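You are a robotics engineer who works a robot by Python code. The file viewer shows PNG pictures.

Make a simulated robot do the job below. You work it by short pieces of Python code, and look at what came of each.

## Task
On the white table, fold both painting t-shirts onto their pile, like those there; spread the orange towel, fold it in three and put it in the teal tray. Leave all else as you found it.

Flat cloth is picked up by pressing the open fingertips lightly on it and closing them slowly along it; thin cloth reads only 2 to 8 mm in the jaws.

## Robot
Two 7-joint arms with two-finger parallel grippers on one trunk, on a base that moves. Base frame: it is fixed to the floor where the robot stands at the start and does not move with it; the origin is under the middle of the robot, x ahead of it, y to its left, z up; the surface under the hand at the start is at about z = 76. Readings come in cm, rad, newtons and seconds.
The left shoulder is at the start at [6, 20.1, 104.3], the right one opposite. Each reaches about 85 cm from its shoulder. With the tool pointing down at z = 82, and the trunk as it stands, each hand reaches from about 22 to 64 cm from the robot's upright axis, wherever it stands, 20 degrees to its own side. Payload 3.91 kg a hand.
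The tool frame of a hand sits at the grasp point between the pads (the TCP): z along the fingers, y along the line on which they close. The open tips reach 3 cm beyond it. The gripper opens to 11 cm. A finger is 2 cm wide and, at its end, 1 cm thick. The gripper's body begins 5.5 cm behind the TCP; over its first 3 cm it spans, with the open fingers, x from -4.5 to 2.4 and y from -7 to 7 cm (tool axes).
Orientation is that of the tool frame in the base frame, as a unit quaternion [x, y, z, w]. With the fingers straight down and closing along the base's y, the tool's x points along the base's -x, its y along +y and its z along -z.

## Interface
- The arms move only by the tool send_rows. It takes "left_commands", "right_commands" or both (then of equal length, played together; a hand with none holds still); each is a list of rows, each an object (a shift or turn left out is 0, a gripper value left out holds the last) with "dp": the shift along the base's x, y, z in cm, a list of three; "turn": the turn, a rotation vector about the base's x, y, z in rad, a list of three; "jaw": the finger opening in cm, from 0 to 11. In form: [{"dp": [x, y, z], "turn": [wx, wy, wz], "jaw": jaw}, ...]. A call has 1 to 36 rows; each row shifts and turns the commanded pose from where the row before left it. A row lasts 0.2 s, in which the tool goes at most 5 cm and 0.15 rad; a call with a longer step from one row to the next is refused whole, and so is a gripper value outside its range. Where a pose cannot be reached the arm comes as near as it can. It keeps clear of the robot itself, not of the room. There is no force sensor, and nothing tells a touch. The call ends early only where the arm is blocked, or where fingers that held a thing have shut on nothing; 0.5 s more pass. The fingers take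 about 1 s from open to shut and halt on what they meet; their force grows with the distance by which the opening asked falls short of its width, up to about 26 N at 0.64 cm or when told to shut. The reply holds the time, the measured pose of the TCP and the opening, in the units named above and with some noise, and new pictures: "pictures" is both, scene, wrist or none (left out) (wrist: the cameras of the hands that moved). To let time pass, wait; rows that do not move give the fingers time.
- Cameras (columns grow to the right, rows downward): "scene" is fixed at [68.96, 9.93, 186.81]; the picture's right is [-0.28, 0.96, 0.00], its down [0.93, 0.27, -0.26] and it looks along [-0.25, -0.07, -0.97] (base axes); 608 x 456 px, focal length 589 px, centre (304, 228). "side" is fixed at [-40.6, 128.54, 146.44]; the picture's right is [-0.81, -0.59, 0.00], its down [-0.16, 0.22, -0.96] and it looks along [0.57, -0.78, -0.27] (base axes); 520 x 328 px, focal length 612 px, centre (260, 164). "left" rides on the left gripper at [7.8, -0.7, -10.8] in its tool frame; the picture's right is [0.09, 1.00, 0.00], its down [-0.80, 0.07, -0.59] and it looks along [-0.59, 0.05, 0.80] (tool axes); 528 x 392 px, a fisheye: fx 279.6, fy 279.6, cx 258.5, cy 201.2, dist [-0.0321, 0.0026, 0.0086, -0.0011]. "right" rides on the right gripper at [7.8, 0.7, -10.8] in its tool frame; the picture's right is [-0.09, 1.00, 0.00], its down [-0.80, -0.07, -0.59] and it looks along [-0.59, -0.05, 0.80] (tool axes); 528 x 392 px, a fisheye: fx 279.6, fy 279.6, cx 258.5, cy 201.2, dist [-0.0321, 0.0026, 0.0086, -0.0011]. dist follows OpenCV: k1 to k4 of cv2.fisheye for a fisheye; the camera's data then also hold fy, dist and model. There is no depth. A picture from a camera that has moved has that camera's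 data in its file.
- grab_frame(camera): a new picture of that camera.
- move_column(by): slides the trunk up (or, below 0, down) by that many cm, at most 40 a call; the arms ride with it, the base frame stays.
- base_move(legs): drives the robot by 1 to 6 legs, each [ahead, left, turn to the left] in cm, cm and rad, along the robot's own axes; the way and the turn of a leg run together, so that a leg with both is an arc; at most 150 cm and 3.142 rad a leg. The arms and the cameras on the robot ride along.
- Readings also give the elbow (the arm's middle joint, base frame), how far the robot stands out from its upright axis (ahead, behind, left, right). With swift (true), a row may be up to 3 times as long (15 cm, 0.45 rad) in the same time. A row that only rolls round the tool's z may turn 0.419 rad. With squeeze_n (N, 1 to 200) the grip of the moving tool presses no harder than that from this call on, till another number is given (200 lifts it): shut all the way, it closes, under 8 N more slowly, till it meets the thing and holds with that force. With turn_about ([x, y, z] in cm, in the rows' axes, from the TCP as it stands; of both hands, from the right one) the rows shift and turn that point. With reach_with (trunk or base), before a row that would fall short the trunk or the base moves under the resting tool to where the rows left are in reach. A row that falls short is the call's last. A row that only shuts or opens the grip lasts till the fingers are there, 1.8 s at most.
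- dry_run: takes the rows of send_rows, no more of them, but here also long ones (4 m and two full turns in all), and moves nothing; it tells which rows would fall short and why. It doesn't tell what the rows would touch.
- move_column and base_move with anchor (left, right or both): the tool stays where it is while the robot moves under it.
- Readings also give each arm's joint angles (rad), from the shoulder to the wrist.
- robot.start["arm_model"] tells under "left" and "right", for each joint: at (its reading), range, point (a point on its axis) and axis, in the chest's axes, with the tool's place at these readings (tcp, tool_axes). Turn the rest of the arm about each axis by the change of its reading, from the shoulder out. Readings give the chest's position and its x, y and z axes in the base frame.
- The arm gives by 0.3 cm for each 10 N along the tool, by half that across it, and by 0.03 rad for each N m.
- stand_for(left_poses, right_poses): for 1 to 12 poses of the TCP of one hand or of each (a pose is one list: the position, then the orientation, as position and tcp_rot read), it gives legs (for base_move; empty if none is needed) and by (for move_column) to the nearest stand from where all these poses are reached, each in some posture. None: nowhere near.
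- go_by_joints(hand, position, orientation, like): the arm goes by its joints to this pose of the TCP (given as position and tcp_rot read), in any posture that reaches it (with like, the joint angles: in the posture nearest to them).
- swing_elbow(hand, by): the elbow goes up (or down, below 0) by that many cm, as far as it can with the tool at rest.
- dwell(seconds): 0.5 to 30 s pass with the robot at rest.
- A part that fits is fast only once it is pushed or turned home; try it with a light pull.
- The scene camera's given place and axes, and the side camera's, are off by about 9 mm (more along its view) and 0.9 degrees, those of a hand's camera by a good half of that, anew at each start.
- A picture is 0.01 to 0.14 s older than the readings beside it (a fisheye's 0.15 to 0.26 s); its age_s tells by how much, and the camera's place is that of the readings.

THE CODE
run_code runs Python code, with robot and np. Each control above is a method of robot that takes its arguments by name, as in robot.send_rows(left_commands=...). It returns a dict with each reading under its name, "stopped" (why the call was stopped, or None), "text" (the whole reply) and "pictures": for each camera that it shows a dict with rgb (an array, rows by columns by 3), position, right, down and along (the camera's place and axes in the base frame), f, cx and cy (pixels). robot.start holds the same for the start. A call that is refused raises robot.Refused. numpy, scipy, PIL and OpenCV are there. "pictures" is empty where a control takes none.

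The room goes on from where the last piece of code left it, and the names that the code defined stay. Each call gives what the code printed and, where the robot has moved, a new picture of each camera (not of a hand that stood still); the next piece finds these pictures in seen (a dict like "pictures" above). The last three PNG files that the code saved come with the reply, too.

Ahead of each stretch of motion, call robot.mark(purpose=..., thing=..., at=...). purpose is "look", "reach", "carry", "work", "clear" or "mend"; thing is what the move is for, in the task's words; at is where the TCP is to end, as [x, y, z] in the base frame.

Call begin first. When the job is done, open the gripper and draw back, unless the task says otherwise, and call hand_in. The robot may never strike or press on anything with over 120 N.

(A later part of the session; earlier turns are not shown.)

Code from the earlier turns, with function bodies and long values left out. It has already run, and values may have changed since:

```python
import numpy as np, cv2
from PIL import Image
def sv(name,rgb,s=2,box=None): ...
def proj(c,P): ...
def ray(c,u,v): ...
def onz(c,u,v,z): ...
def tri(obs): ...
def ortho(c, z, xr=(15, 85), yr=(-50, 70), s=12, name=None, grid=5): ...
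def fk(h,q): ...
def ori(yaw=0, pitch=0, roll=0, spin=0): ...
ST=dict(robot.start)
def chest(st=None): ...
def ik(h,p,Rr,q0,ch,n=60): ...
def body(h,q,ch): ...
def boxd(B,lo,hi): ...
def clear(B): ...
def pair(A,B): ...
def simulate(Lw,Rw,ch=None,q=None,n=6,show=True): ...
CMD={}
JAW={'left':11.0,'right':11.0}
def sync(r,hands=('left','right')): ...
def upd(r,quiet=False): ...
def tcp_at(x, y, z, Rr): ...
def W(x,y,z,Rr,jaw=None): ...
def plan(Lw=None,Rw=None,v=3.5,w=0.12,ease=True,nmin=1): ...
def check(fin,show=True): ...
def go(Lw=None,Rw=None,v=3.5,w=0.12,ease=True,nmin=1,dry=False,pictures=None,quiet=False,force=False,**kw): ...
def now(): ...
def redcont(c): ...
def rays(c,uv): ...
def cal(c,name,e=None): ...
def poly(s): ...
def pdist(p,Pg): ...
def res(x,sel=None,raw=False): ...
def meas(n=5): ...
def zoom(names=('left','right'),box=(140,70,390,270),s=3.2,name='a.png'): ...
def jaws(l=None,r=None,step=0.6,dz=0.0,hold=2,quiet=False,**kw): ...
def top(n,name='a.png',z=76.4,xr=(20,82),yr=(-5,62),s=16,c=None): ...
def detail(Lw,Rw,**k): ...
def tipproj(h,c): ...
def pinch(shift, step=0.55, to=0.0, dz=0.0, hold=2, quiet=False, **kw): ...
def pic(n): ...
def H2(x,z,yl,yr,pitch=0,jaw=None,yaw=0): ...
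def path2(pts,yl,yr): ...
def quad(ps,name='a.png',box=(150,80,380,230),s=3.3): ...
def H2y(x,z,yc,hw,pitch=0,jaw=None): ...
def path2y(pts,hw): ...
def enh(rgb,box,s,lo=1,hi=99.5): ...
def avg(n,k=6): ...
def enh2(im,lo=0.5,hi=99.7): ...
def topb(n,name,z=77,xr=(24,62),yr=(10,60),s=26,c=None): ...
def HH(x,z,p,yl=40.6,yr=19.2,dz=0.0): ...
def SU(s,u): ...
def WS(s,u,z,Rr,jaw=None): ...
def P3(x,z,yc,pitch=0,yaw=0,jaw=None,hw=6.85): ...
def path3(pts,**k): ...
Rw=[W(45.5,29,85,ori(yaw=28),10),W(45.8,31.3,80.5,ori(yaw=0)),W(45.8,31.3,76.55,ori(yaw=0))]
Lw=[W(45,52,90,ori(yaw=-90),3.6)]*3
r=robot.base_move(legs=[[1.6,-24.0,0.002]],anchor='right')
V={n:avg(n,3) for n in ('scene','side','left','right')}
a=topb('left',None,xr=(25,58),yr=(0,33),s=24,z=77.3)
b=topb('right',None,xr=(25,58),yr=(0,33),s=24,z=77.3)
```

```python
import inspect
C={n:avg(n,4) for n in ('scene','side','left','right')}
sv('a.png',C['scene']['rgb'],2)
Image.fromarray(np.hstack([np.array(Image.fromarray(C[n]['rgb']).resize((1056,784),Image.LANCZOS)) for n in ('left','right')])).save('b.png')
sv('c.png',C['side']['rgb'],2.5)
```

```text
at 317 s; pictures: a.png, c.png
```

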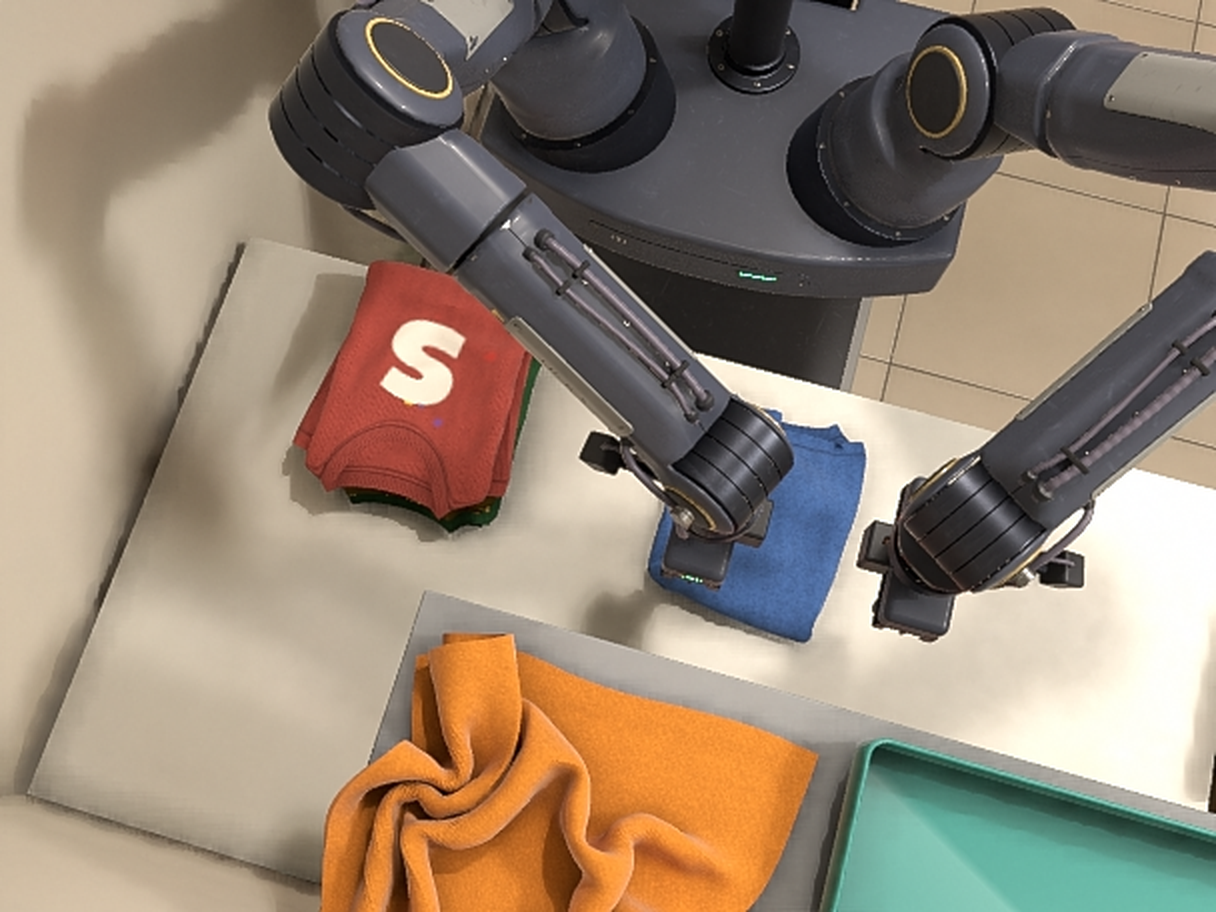

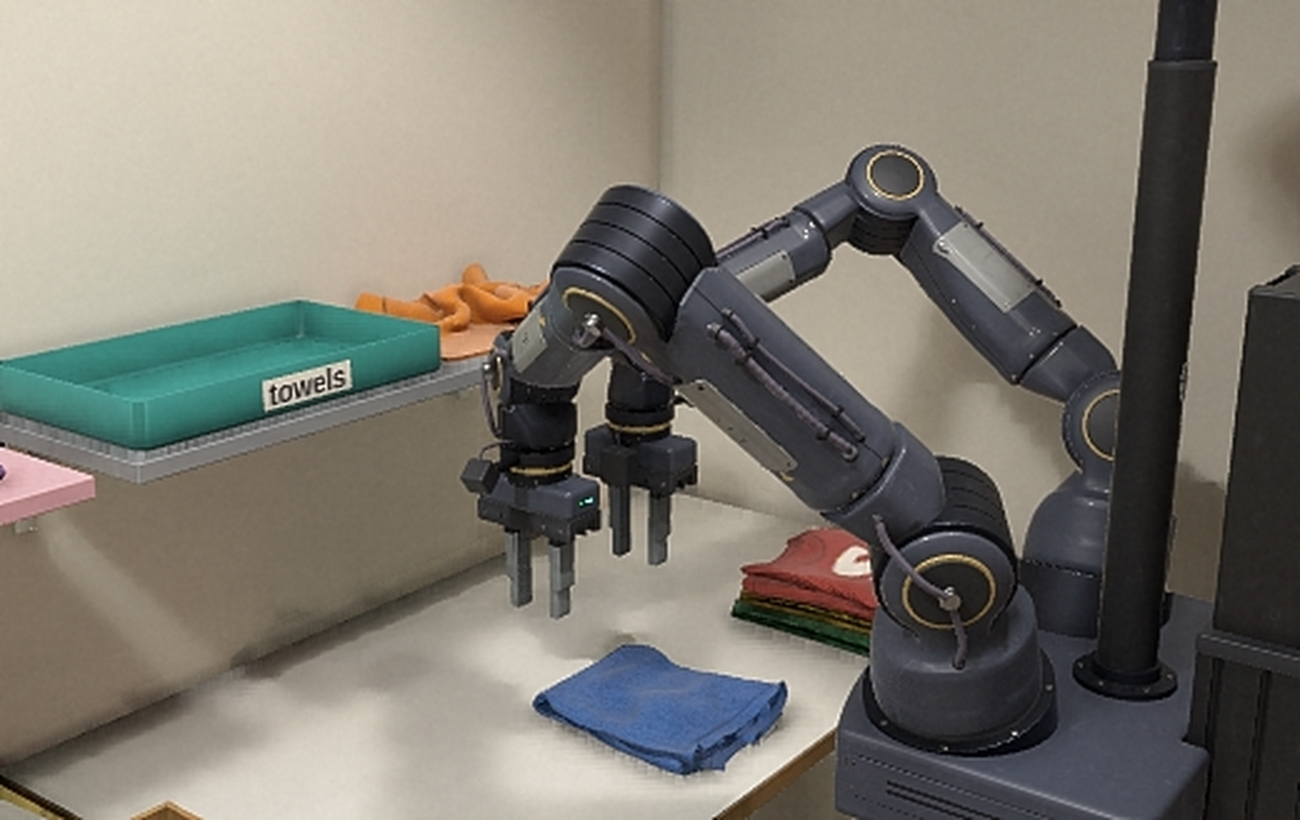

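```python
Image.fromarray(np.hstack([np.array(Image.fromarray(C[n]['rgb']).resize((792,588),Image.LANCZOS)) for n in ('left','right')])).save('b.png')
a=topb('left',None,z=77.5,xr=(26,58),yr=(2,32),s=24); b=topb('right',None,z=77.5,xr=(26,58),yr=(2,32),s=24) if False else None
a=ortho(cal(C['left'],'left'),77.5,(26,58),(2,32),24); b=ortho(cal(C['right'],'right'),77.5,(26,58),(2,32),24)
Image.fromarray(np.hstack([a,b])).save('a.png')
ortho(cal(C['scene'],'scene'),77.5,(22,60),(-32,32),20,'c.png');
```

```text
at 317 s; pictures: b.png, a.png, c.png
```

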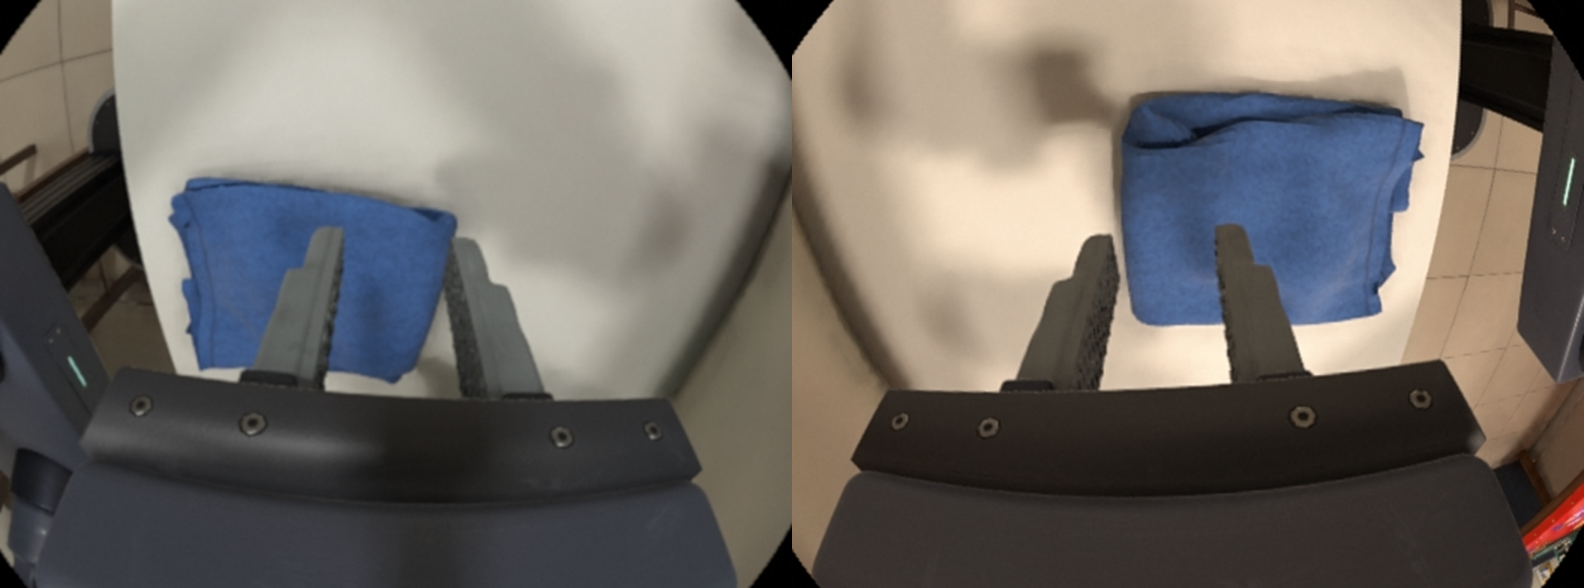

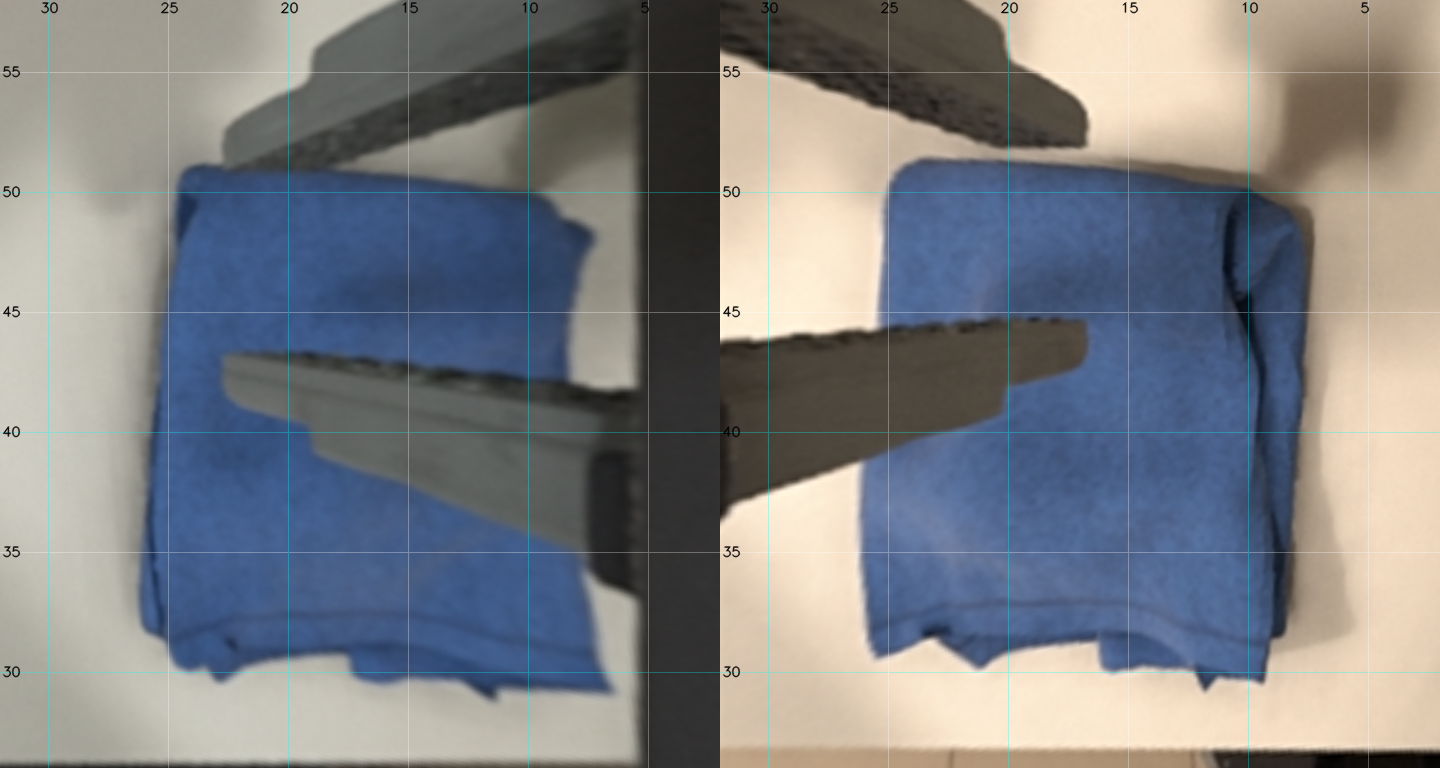

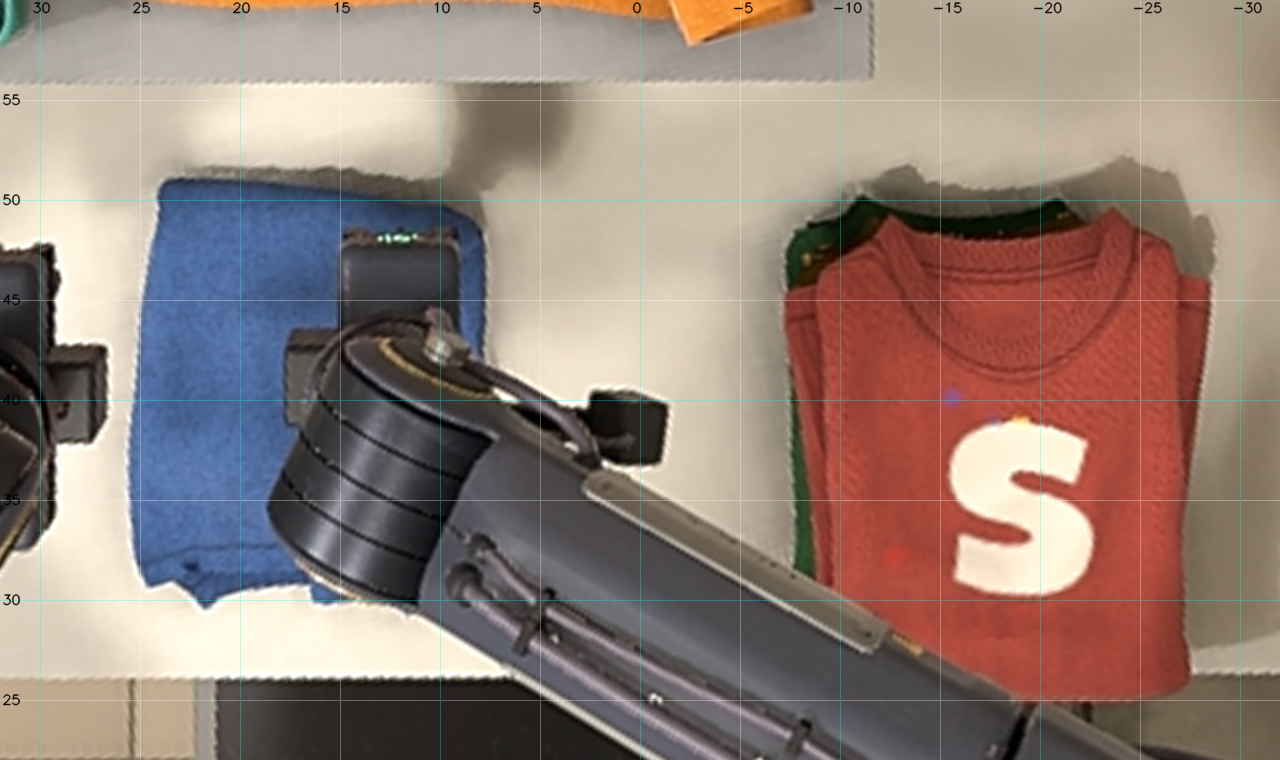

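```python
RL=ori(spin=-90,yaw=-5); RR=ori(spin=90,yaw=-5)
Lw=[W(49.3,23.4,83.5,RL,4.0),W(49.5,23.1,79.5,RL,4.0),W(49.5,23.1,76.6,RL,4.0)]
Rw=[W(48.3,10.4,83.5,RR,4.0),W(48.35,10.3,79.5,RR,4.0),W(48.35,10.3,76.6,RR,4.0)]
go(Lw,Rw,v=2.2,dry=True)
```

```text
rows 9 {'l_ikerr': 0.0, 'lshelf': 5.5, 'ltable': 8.1, 'r_ikerr': 0.0, 'rshelf': 6.5, 'rtable': 8.1, 'pair': 3.3}
dry: every row is in reach
at 317 s; pictures: scene, side
```

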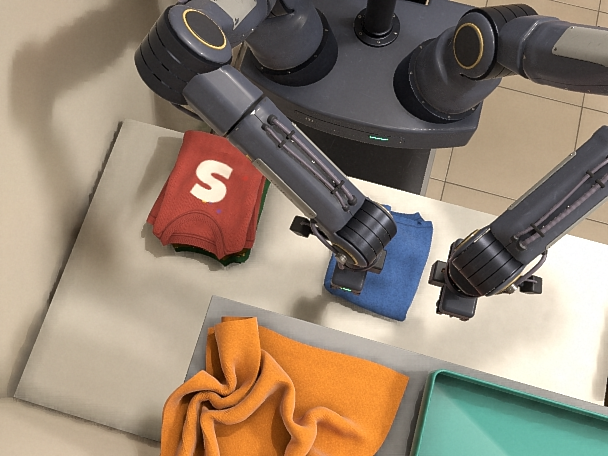

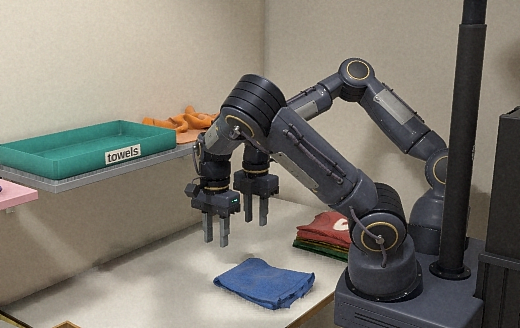

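```python
robot.mark(purpose='reach',thing='blue painting t-shirt (folded), fold edge',at=[49.6,23.1,79.6])
Lw=[W(49.4,23.4,83.5,RL,4.0),W(49.6,23.1,79.5,RL,4.0),W(49.6,23.1,76.6,RL,4.0)]
Rw=[W(48.4,10.4,83.5,RR,4.3),W(48.45,10.3,79.5,RR,4.3),W(48.45,10.3,76.6,RR,4.3)]
r=go(Lw,Rw,v=2.0)
q0={n:pic(n) for n in ('left','right')}
quad([q0],'a.png',box=(130,60,400,260),s=2.9)
```

```text
rows 10 {'l_ikerr': 0.0, 'lshelf': 5.5, 'ltable': 8.1, 'r_ikerr': 0.0, 'rshelf': 6.4, 'rtable': 8.1, 'pair': 3.3}
t 319.7 stopped: None base [1.49, 4.38, 0.003] chest z 104.31
  left [49.61 23.08 79.75] err [ 0.01 -0.02  0.15] ang 0.006 jaw 3.94 elb [32.9, 41.7, 119.1] q [0.405, 0.949, 0.574, 1.738, -1.127, 0.925, -0.806]
  right [48.46 10.33 79.92] err [0.01 0.03 0.32] ang 0.006 jaw 4.19 elb [38.1, -12.9, 118.8] q [-0.239, 1.185, 0.417, 1.47, -0.916, 0.944, -0.333]
at 320 s; pictures: scene, right, left, side, a.png
```

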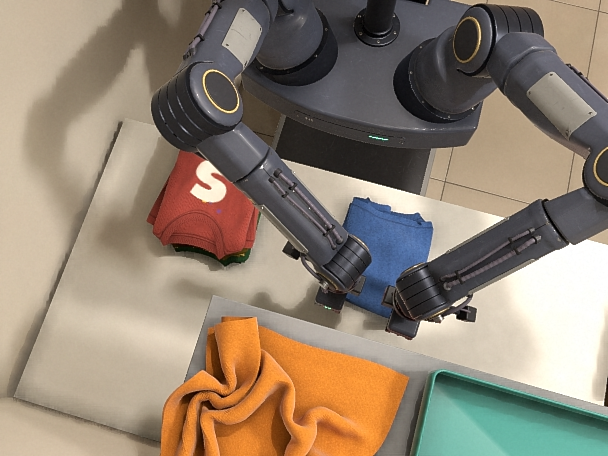

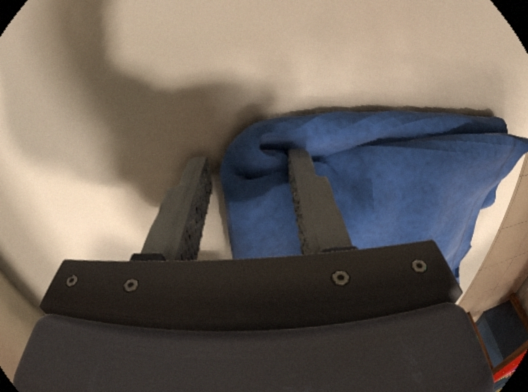

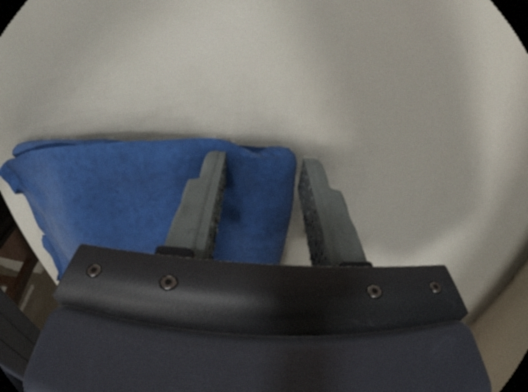

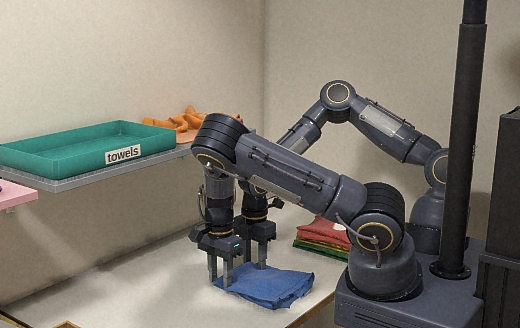

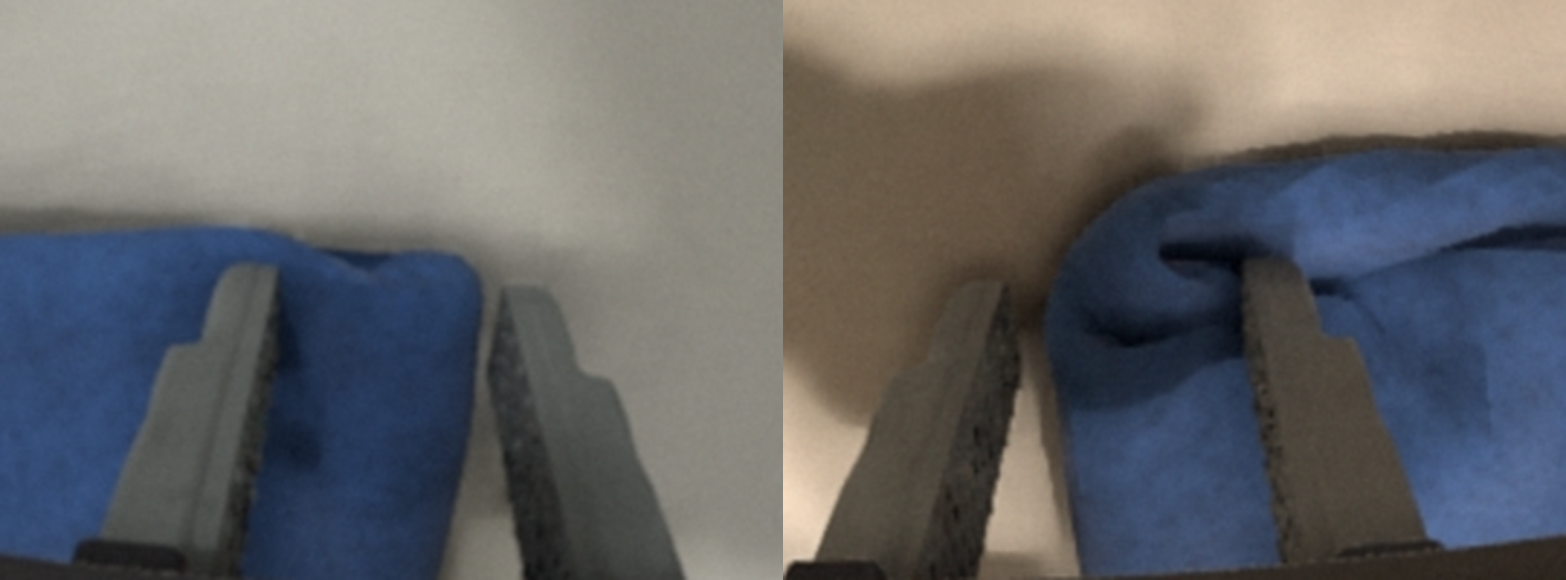

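```python
d=np.array([np.cos(np.radians(-5)),np.sin(np.radians(-5)),0])
r=pinch({'left':-0.9*d+[0,0,0.0],'right':-1.0*d+[0,0,0.1]},step=0.55)
if r['stopped']:
    JAW['left']=float(r['left_opening']); JAW['right']=float(r['right_opening'])
q1={n:pic(n) for n in ('left','right')}
quad([q1],'a.png',box=(130,60,400,260),s=2.9)
```

```text
t 322.4 stopped: None base [1.49, 4.38, 0.003] chest z 104.28
  left [48.85 23.11 79.78] err [ 0.15 -0.07  0.18] ang 0.003 jaw 0.7 elb [32.6, 41.9, 119.5] q [0.408, 0.934, 0.571, 1.772, -1.134, 0.909, -0.796]
  right [47.66 10.41 79.99] err [0.21 0.02 0.29] ang 0.006 jaw 0.76 elb [37.9, -13.0, 119.2] q [-0.241, 1.173, 0.422, 1.506, -0.937, 0.927, -0.297]
at 322 s; pictures: scene, right, left, side, a.png
```

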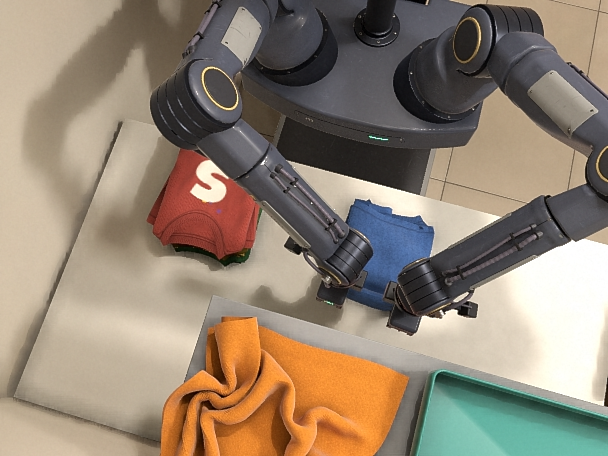

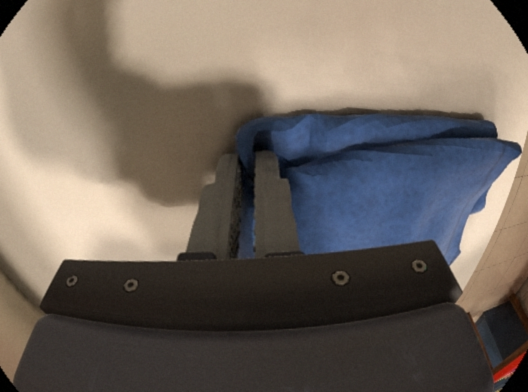

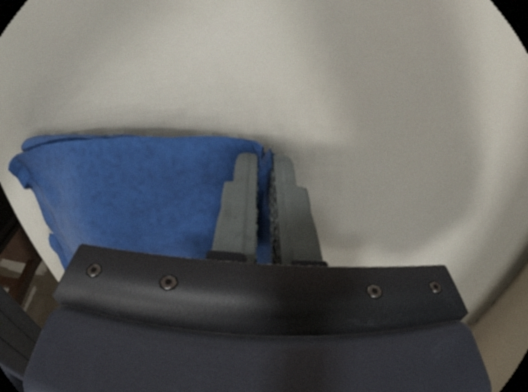

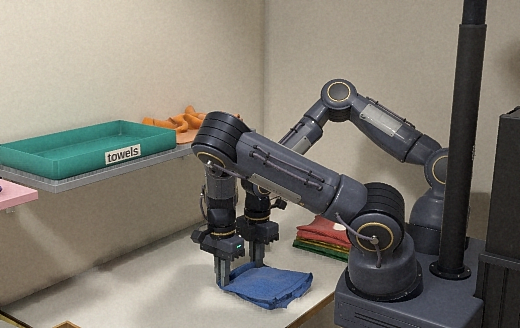

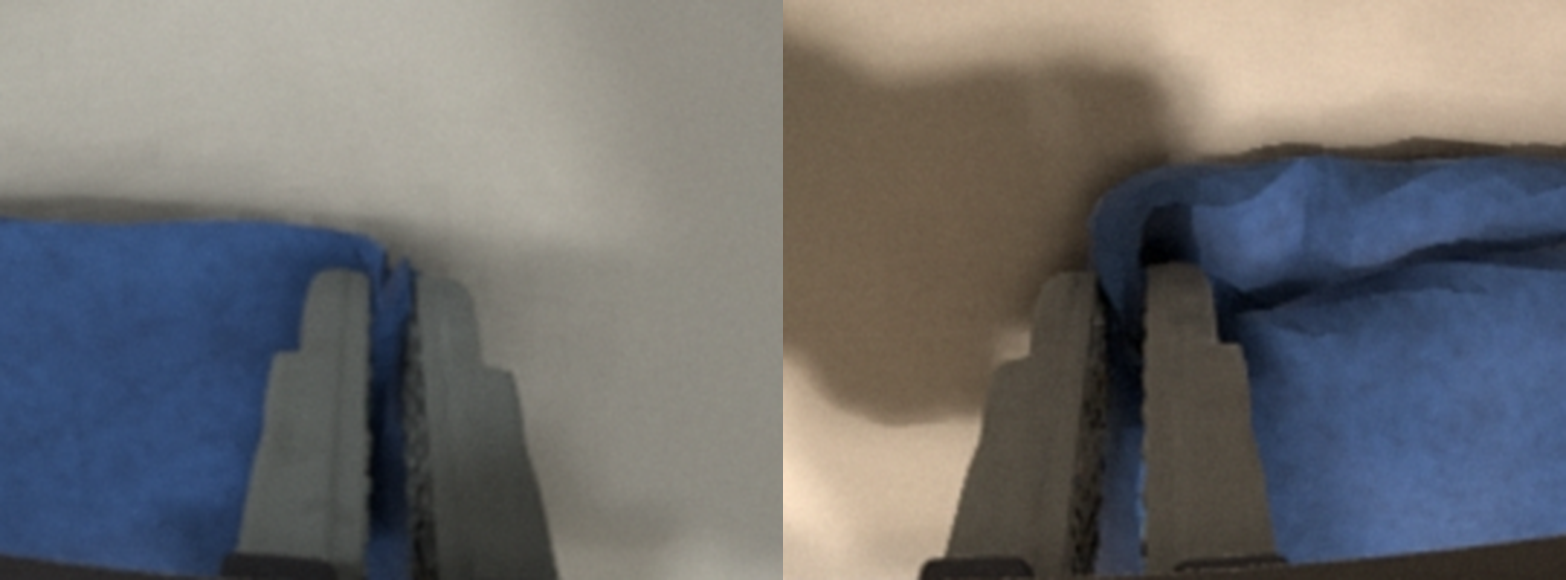

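```python
hw=6.43
pts=[(47,84,16.8,0,-4),(42.5,95,16.3,3,-1),(42,104.5,12,10,0),(46,106,-2,18,0),(50.5,105.3,-16.4,24,0)]
Lw,Rw=path3(pts,hw=hw)
go(Lw,Rw,v=3.0,dry=True)
```

```text
rows 22 {'l_ikerr': 0.0, 'lshelf': 7.2, 'ltable': 9.3, 'r_ikerr': 0.0, 'rshelf': 8.1, 'rtable': 9.4, 'rwall': 8.1, 'pair': 3.2}
dry: every row is in reach
at 322 s; pictures: scene, side
```

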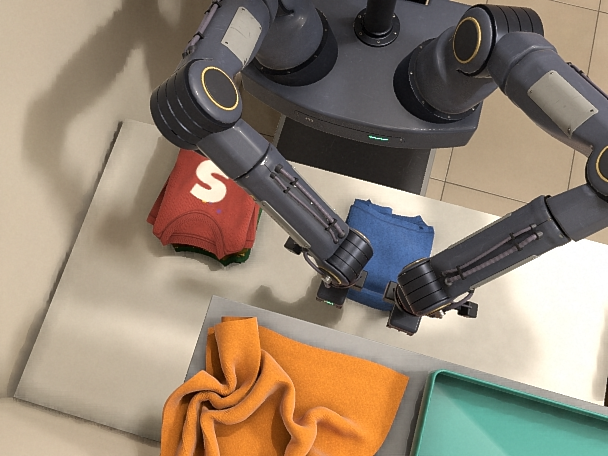

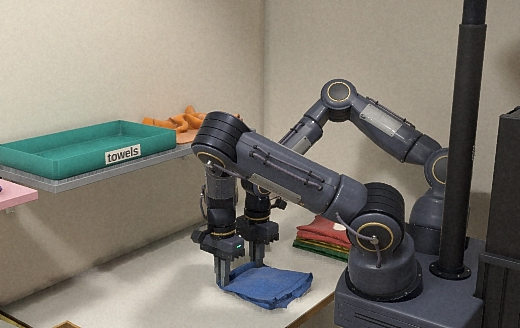

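```python
robot.mark(purpose='carry',thing='blue painting t-shirt (folded) onto the pile',at=[49.3,-10,108])
r=go(Lw,Rw,v=3.0)
C={n:avg(n,3) for n in ('scene','side','left','right')}
Image.fromarray(np.hstack([np.array(Image.fromarray(C[n]['rgb']).resize((792,588),Image.LANCZOS)) for n in ('left','right')])).save('b.png')
sv('a.png',C['side']['rgb'],5,box=(200,120,420,290))
```

```text
rows 22 {'l_ikerr': 0.0, 'lshelf': 7.2, 'ltable': 9.3, 'r_ikerr': 0.0, 'rshelf': 8.1, 'rtable': 9.4, 'rwall': 8.1, 'pair': 3.2}
t 328.0 stopped: None base [1.49, 4.38, 0.003] chest z 104.25
  left [ 49.31 -10.09 108.04] err [ 0.03 -0.12 -0.  ] ang 0.003 jaw 0.65 elb [31.5, 19.8, 127.7] q [-0.49, 0.929, 0.752, 1.232, -1.138, 1.428, -0.264]
  right [ 49.29 -22.93 108.11] err [ 0.01 -0.1   0.07] ang 0.000 jaw 0.49 elb [11.2, -28.4, 135.3] q [0.401, 0.113, 0.466, 1.787, -0.513, 0.887, -1.34]
at 328 s; pictures: scene, right, left, side, b.png, a.png
```

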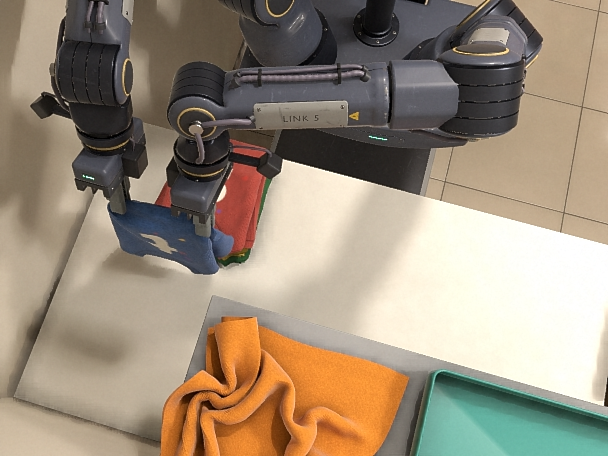

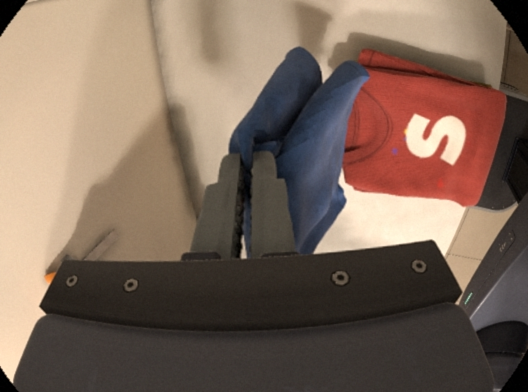

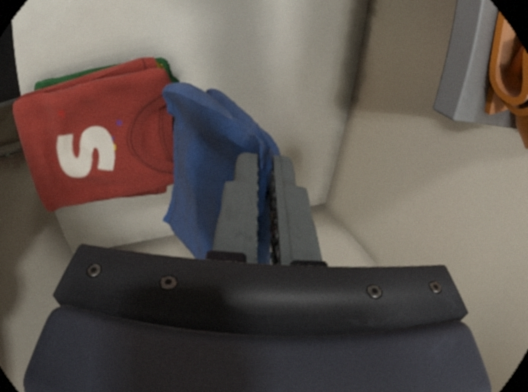

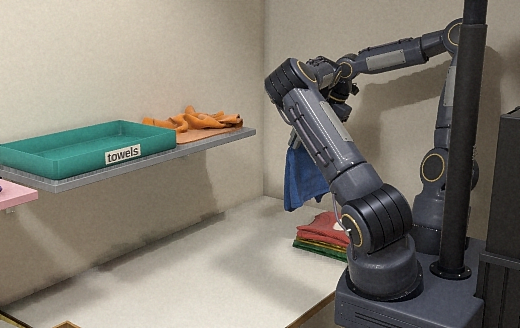

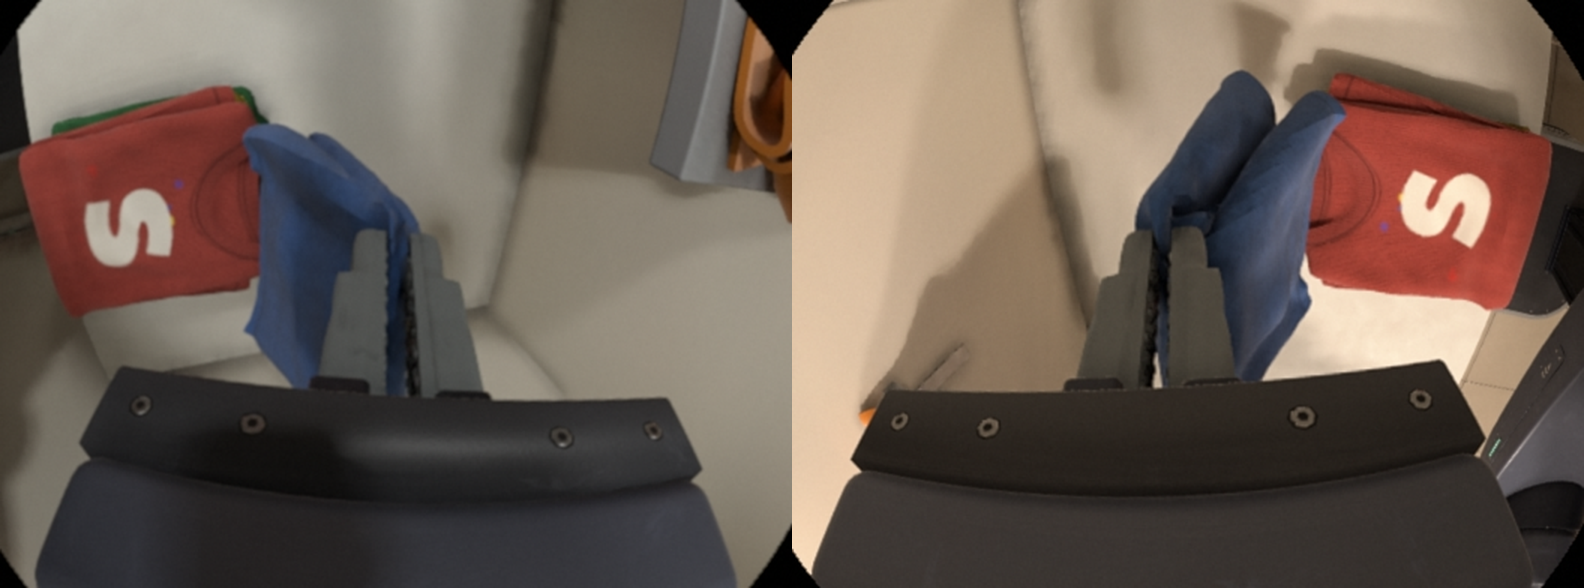

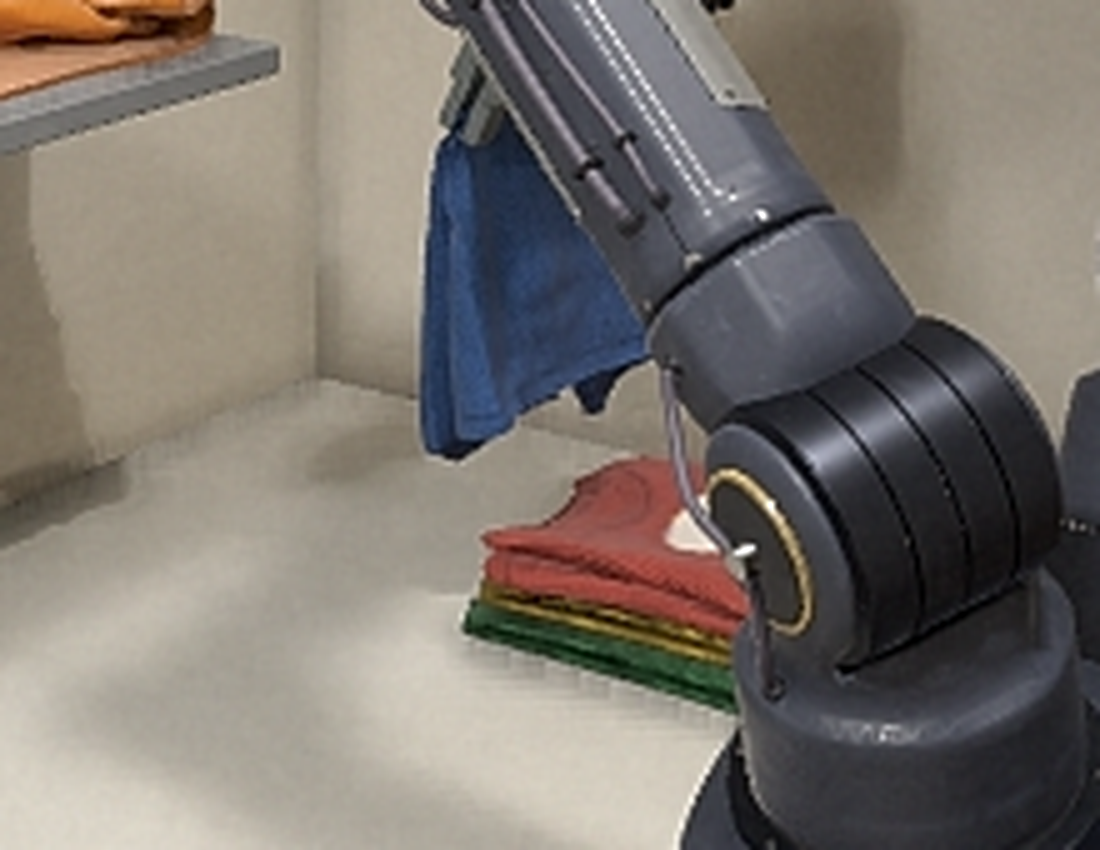

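```python
K={n:cal(C[n],n) for n in C}
def T(*a):
    return tri(*a)
try:
    print('hem L',tri([(K['left'],(163,90)),(K['right'],(346,200))]))
except Exception as e: print(e)
sv('a.png',C['left']['rgb'],4,box=(0,30,300,270)); sv('b.png',C['right']['rgb'],4,box=(220,20,528,260)); sv('c.png',C['scene']['rgb'],5,box=(90,130,300,290))
```

```text
not enough values to unpack (expected 3, got 2)
at 328 s; pictures: a.png, b.png, c.png
```

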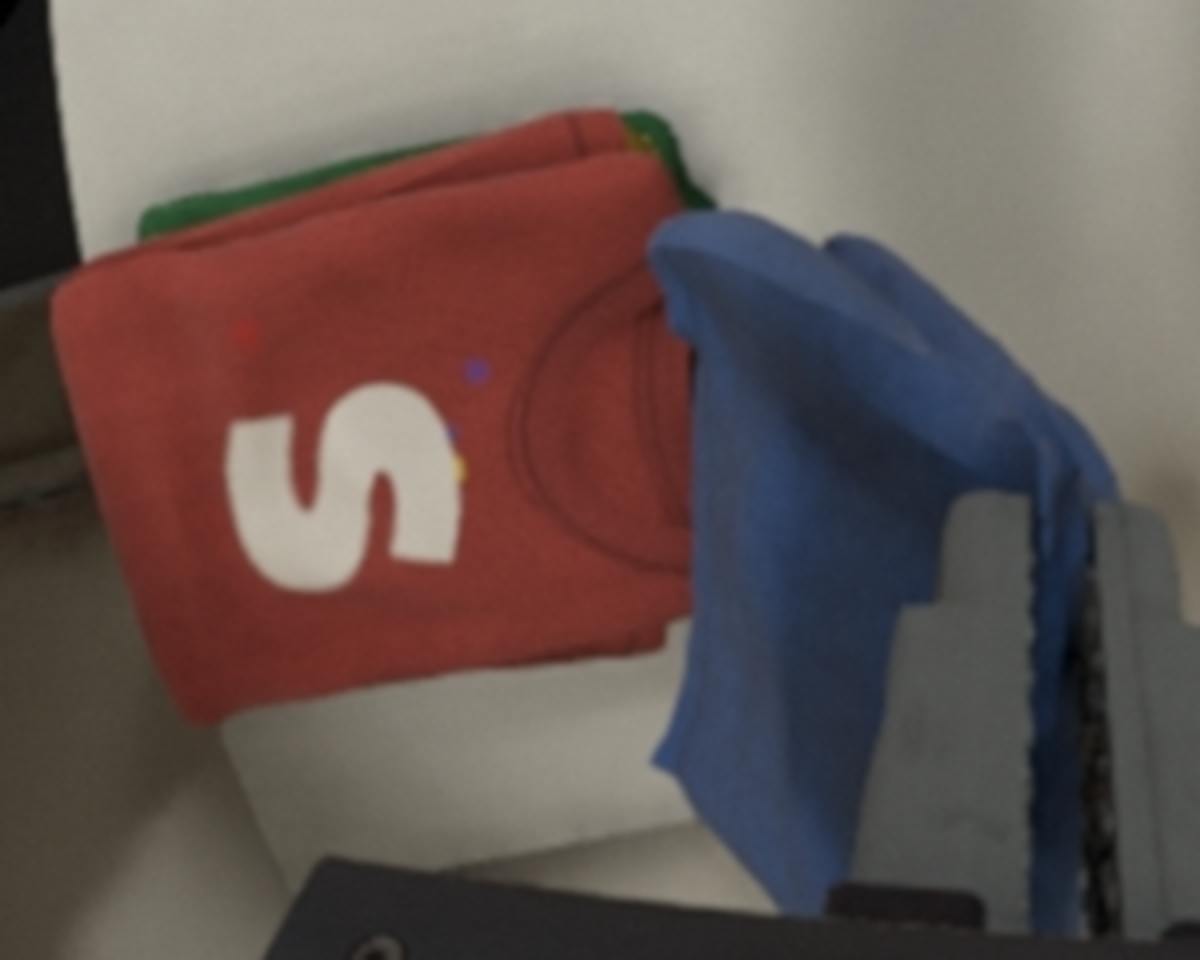

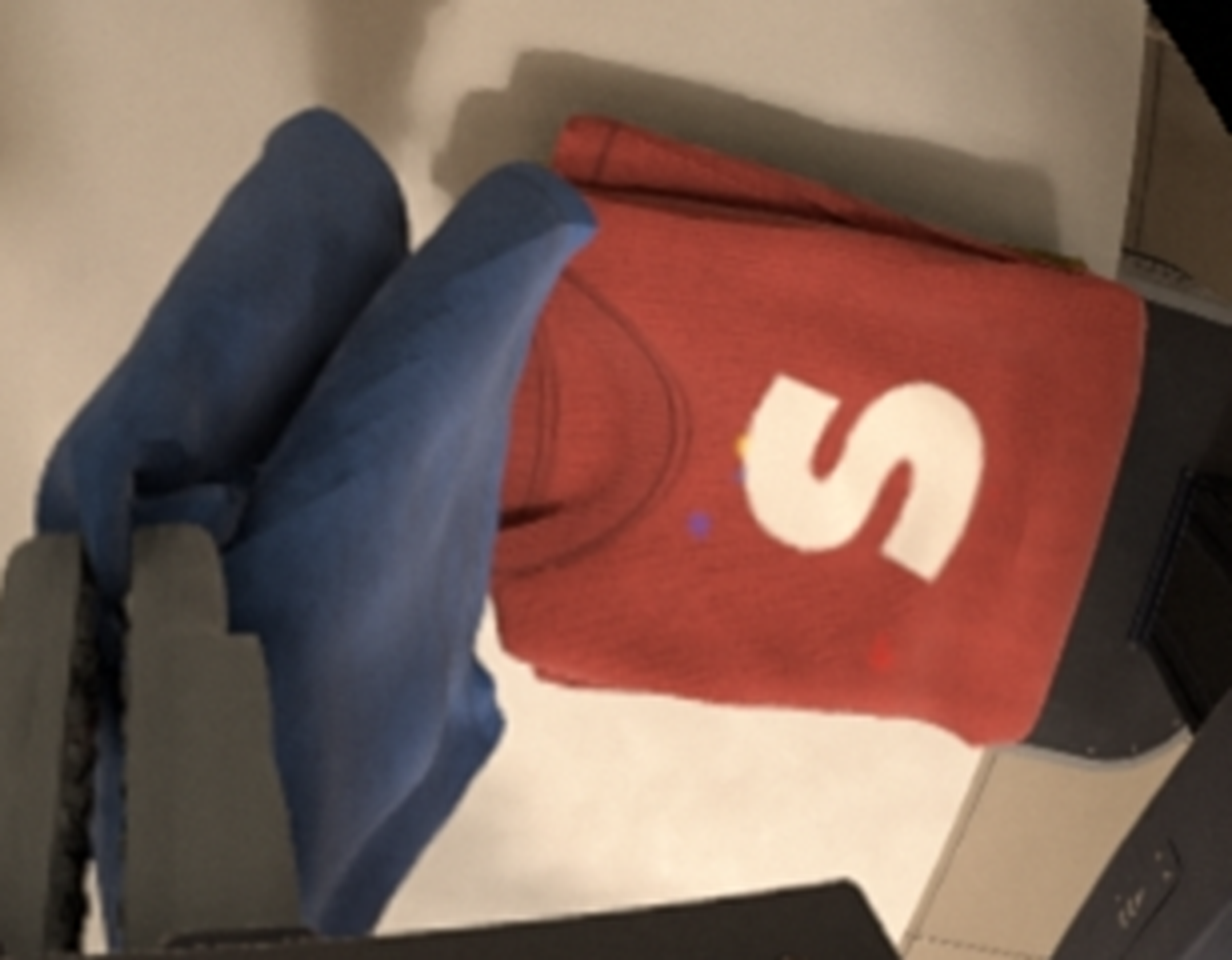

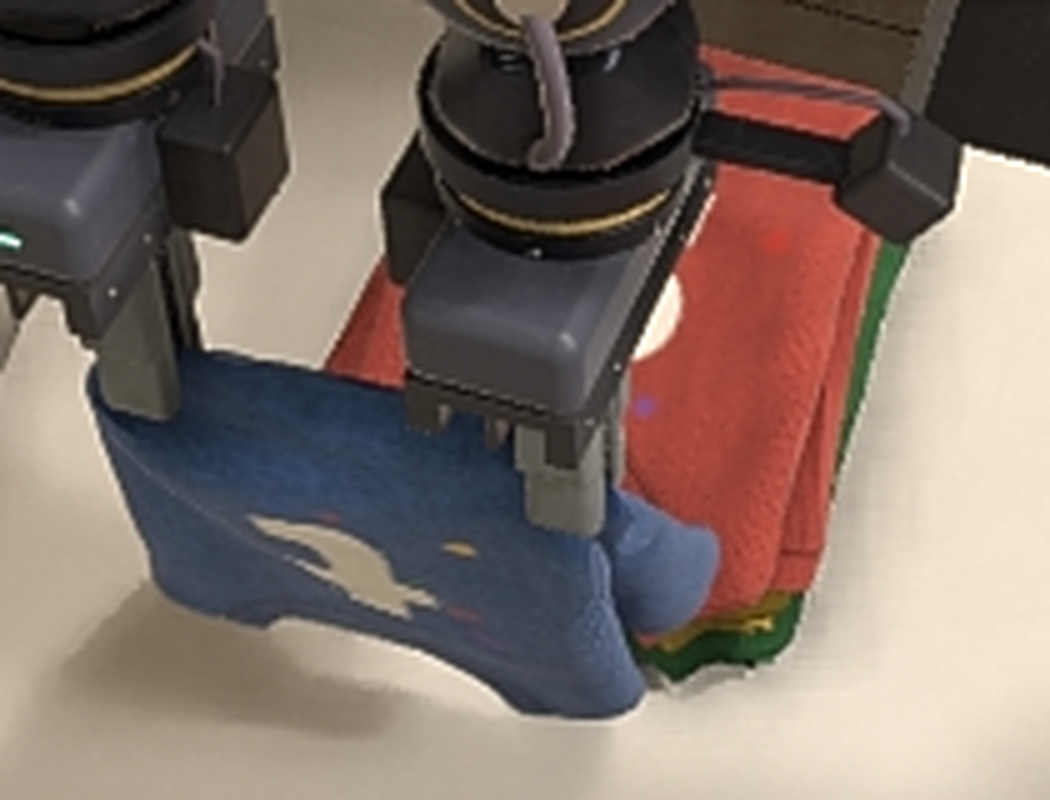

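```python
L_=lambda u,v:(K['left'],u/4,30+v/4); R_=lambda u,v:(K['right'],220+u/4,20+v/4); S_=lambda u,v:(K['scene'],90+u/5,130+v/5)
print('purple',tri([L_(477,372),R_(699,524),S_(645,406)]))
print('red dot',tri([L_(247,335),R_(881,656),S_(777,240)]))
print('S corner',tri([L_(452,562),R_(779,374)]), tri([L_(232,422),R_(933,581)]))
print('near L corner',tri([L_(55,295),R_(1015,742)]),'near R',tri([L_(200,724),R_(1140,298)]))
print('shoulder L',tri([L_(645,155),R_(508,650),S_(755,605)]))
print('hem R',tri([L_(655,764),R_(596,228)]))
print('hem L',tri([L_(650,255),R_(504,722),S_(715,545)]))
print('blue shoulder L',tri([L_(840,236),S_(635,700)]))
print('blue shoulder R',tri([R_(320,108),S_(160,590)]))
for nm,u,v in (('collar L',520,712),('collar R',270,628)):
    print(nm,[onz(K['scene'],90+u/5,130+v/5,z).round(1) for z in (84,86)])
```

```text
purple (array([ 41.19, -14.4 ,  81.82]), [array([1.6, 0.1]), array([ 0.7, -0.2]), array([ 0.6, -0.4])])
red dot (array([ 33.88, -11.35,  83.05]), [array([1.8, 0.5]), array([0.4, 0. ]), array([ 0.9, -0.6])])
S corner (array([ 39.34, -20.47,  83.12]), [array([ 1. , -0.2]), array([1.1, 0.2])]) (array([ 32.43, -14.2 ,  82.36]), [array([ 0.9, -0.3]), array([0.9, 0.3])])
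near L corner (array([26.94, -8.52, 82.27]), [array([ 1.4, -0.5]), array([1.1, 0.6])]) near R (array([ 27.4 , -25.46,  82.4 ]), [array([-0.1,  0.1]), array([-0.2, -0.1])])
shoulder L (array([47.31, -8.02, 81.67]), [array([3.1, 1.1]), array([ 1.8, -0.1]), array([ 1.3, -0.3])])
hem R (array([ 45.2 , -25.38,  89.68]), [array([ 0.9, -0.1]), array([1.2, 0.1])])
hem L (array([46.79, -9.34, 88.03]), [array([ 2.9, -2.8]), array([ 0.6, -0.6]), array([-0.7, -1.8])])
blue shoulder L (array([ 52.56, -10.53,  84.81]), [array([-0.1,  1.4]), array([0.9, 0.5])])
blue shoulder R (array([ 53.44, -27.8 ,  85.73]), [array([-1.2, -1. ]), array([ 0.9, -0.4])])
collar L [array([ 53.9, -14.7,  84. ]), array([ 54.2, -14.2,  86. ])]
collar R [array([ 53.5, -24.3,  84. ]), array([ 53.8, -23.6,  86. ])]
at 328 s; pictures: none, as the robot has not moved
```

```python
pts=[(53.8,101.8,-15.4,29,0),(53.3,98.4,-15.2,29,0),(46.5,98.0,-15.3,26,0),(38.3,94.2,-15.7,22,0),(32,88,-16.1,17,0),(29.6,84.6,-16.3,14,0)]
Lw,Rw=path3(pts,hw=hw)
go(Lw,Rw,v=2.2,dry=True)
```

```text
rows 19 {'l_ikerr': 0.0, 'lshelf': 4.5, 'r_ikerr': 0.0, 'rwall': 7.1, 'pair': 3.3}
dry: every row is in reach
at 329 s; pictures: scene, side
```

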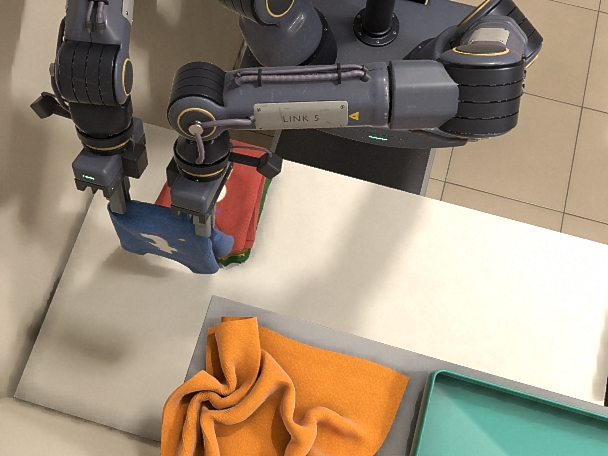

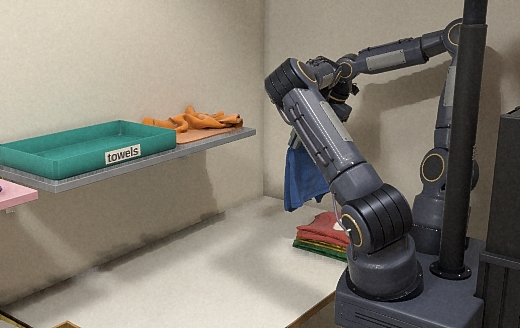

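```python
robot.mark(purpose='carry',thing='blue painting t-shirt (folded) onto the pile',at=[28.9,-9.9,87.5])
r=go(Lw,Rw,v=2.2)
C={n:avg(n,3) for n in ('scene','side','left','right')}
Image.fromarray(np.hstack([np.array(Image.fromarray(C[n]['rgb']).resize((792,588),Image.LANCZOS)) for n in ('left','right')])).save('b.png')
sv('a.png',C['side']['rgb'],6,box=(250,160,420,290)); sv('c.png',C['scene']['rgb'],5,box=(110,100,320,290))
```

```text
rows 19 {'l_ikerr': 0.0, 'lshelf': 4.5, 'r_ikerr': 0.0, 'rwall': 7.1, 'pair': 3.3}
t 333.8 stopped: None base [1.49, 4.38, 0.003] chest z 104.27
  left [28.92 -9.98 87.56] err [ 0.05 -0.11  0.05] ang 0.002 jaw 0.65 elb [32.4, 14.6, 124.9] q [-0.593, 1.082, 0.689, 1.88, -1.246, 1.077, 0.476]
  right [ 28.93 -22.88  87.53] err [ 0.06 -0.15  0.02] ang 0.004 jaw 0.49 elb [10.7, -28.9, 135.1] q [0.606, 0.108, 0.271, 2.585, -1.241, 0.276, -0.775]
at 334 s; pictures: scene, right, left, side, b.png, a.png, c.png
```

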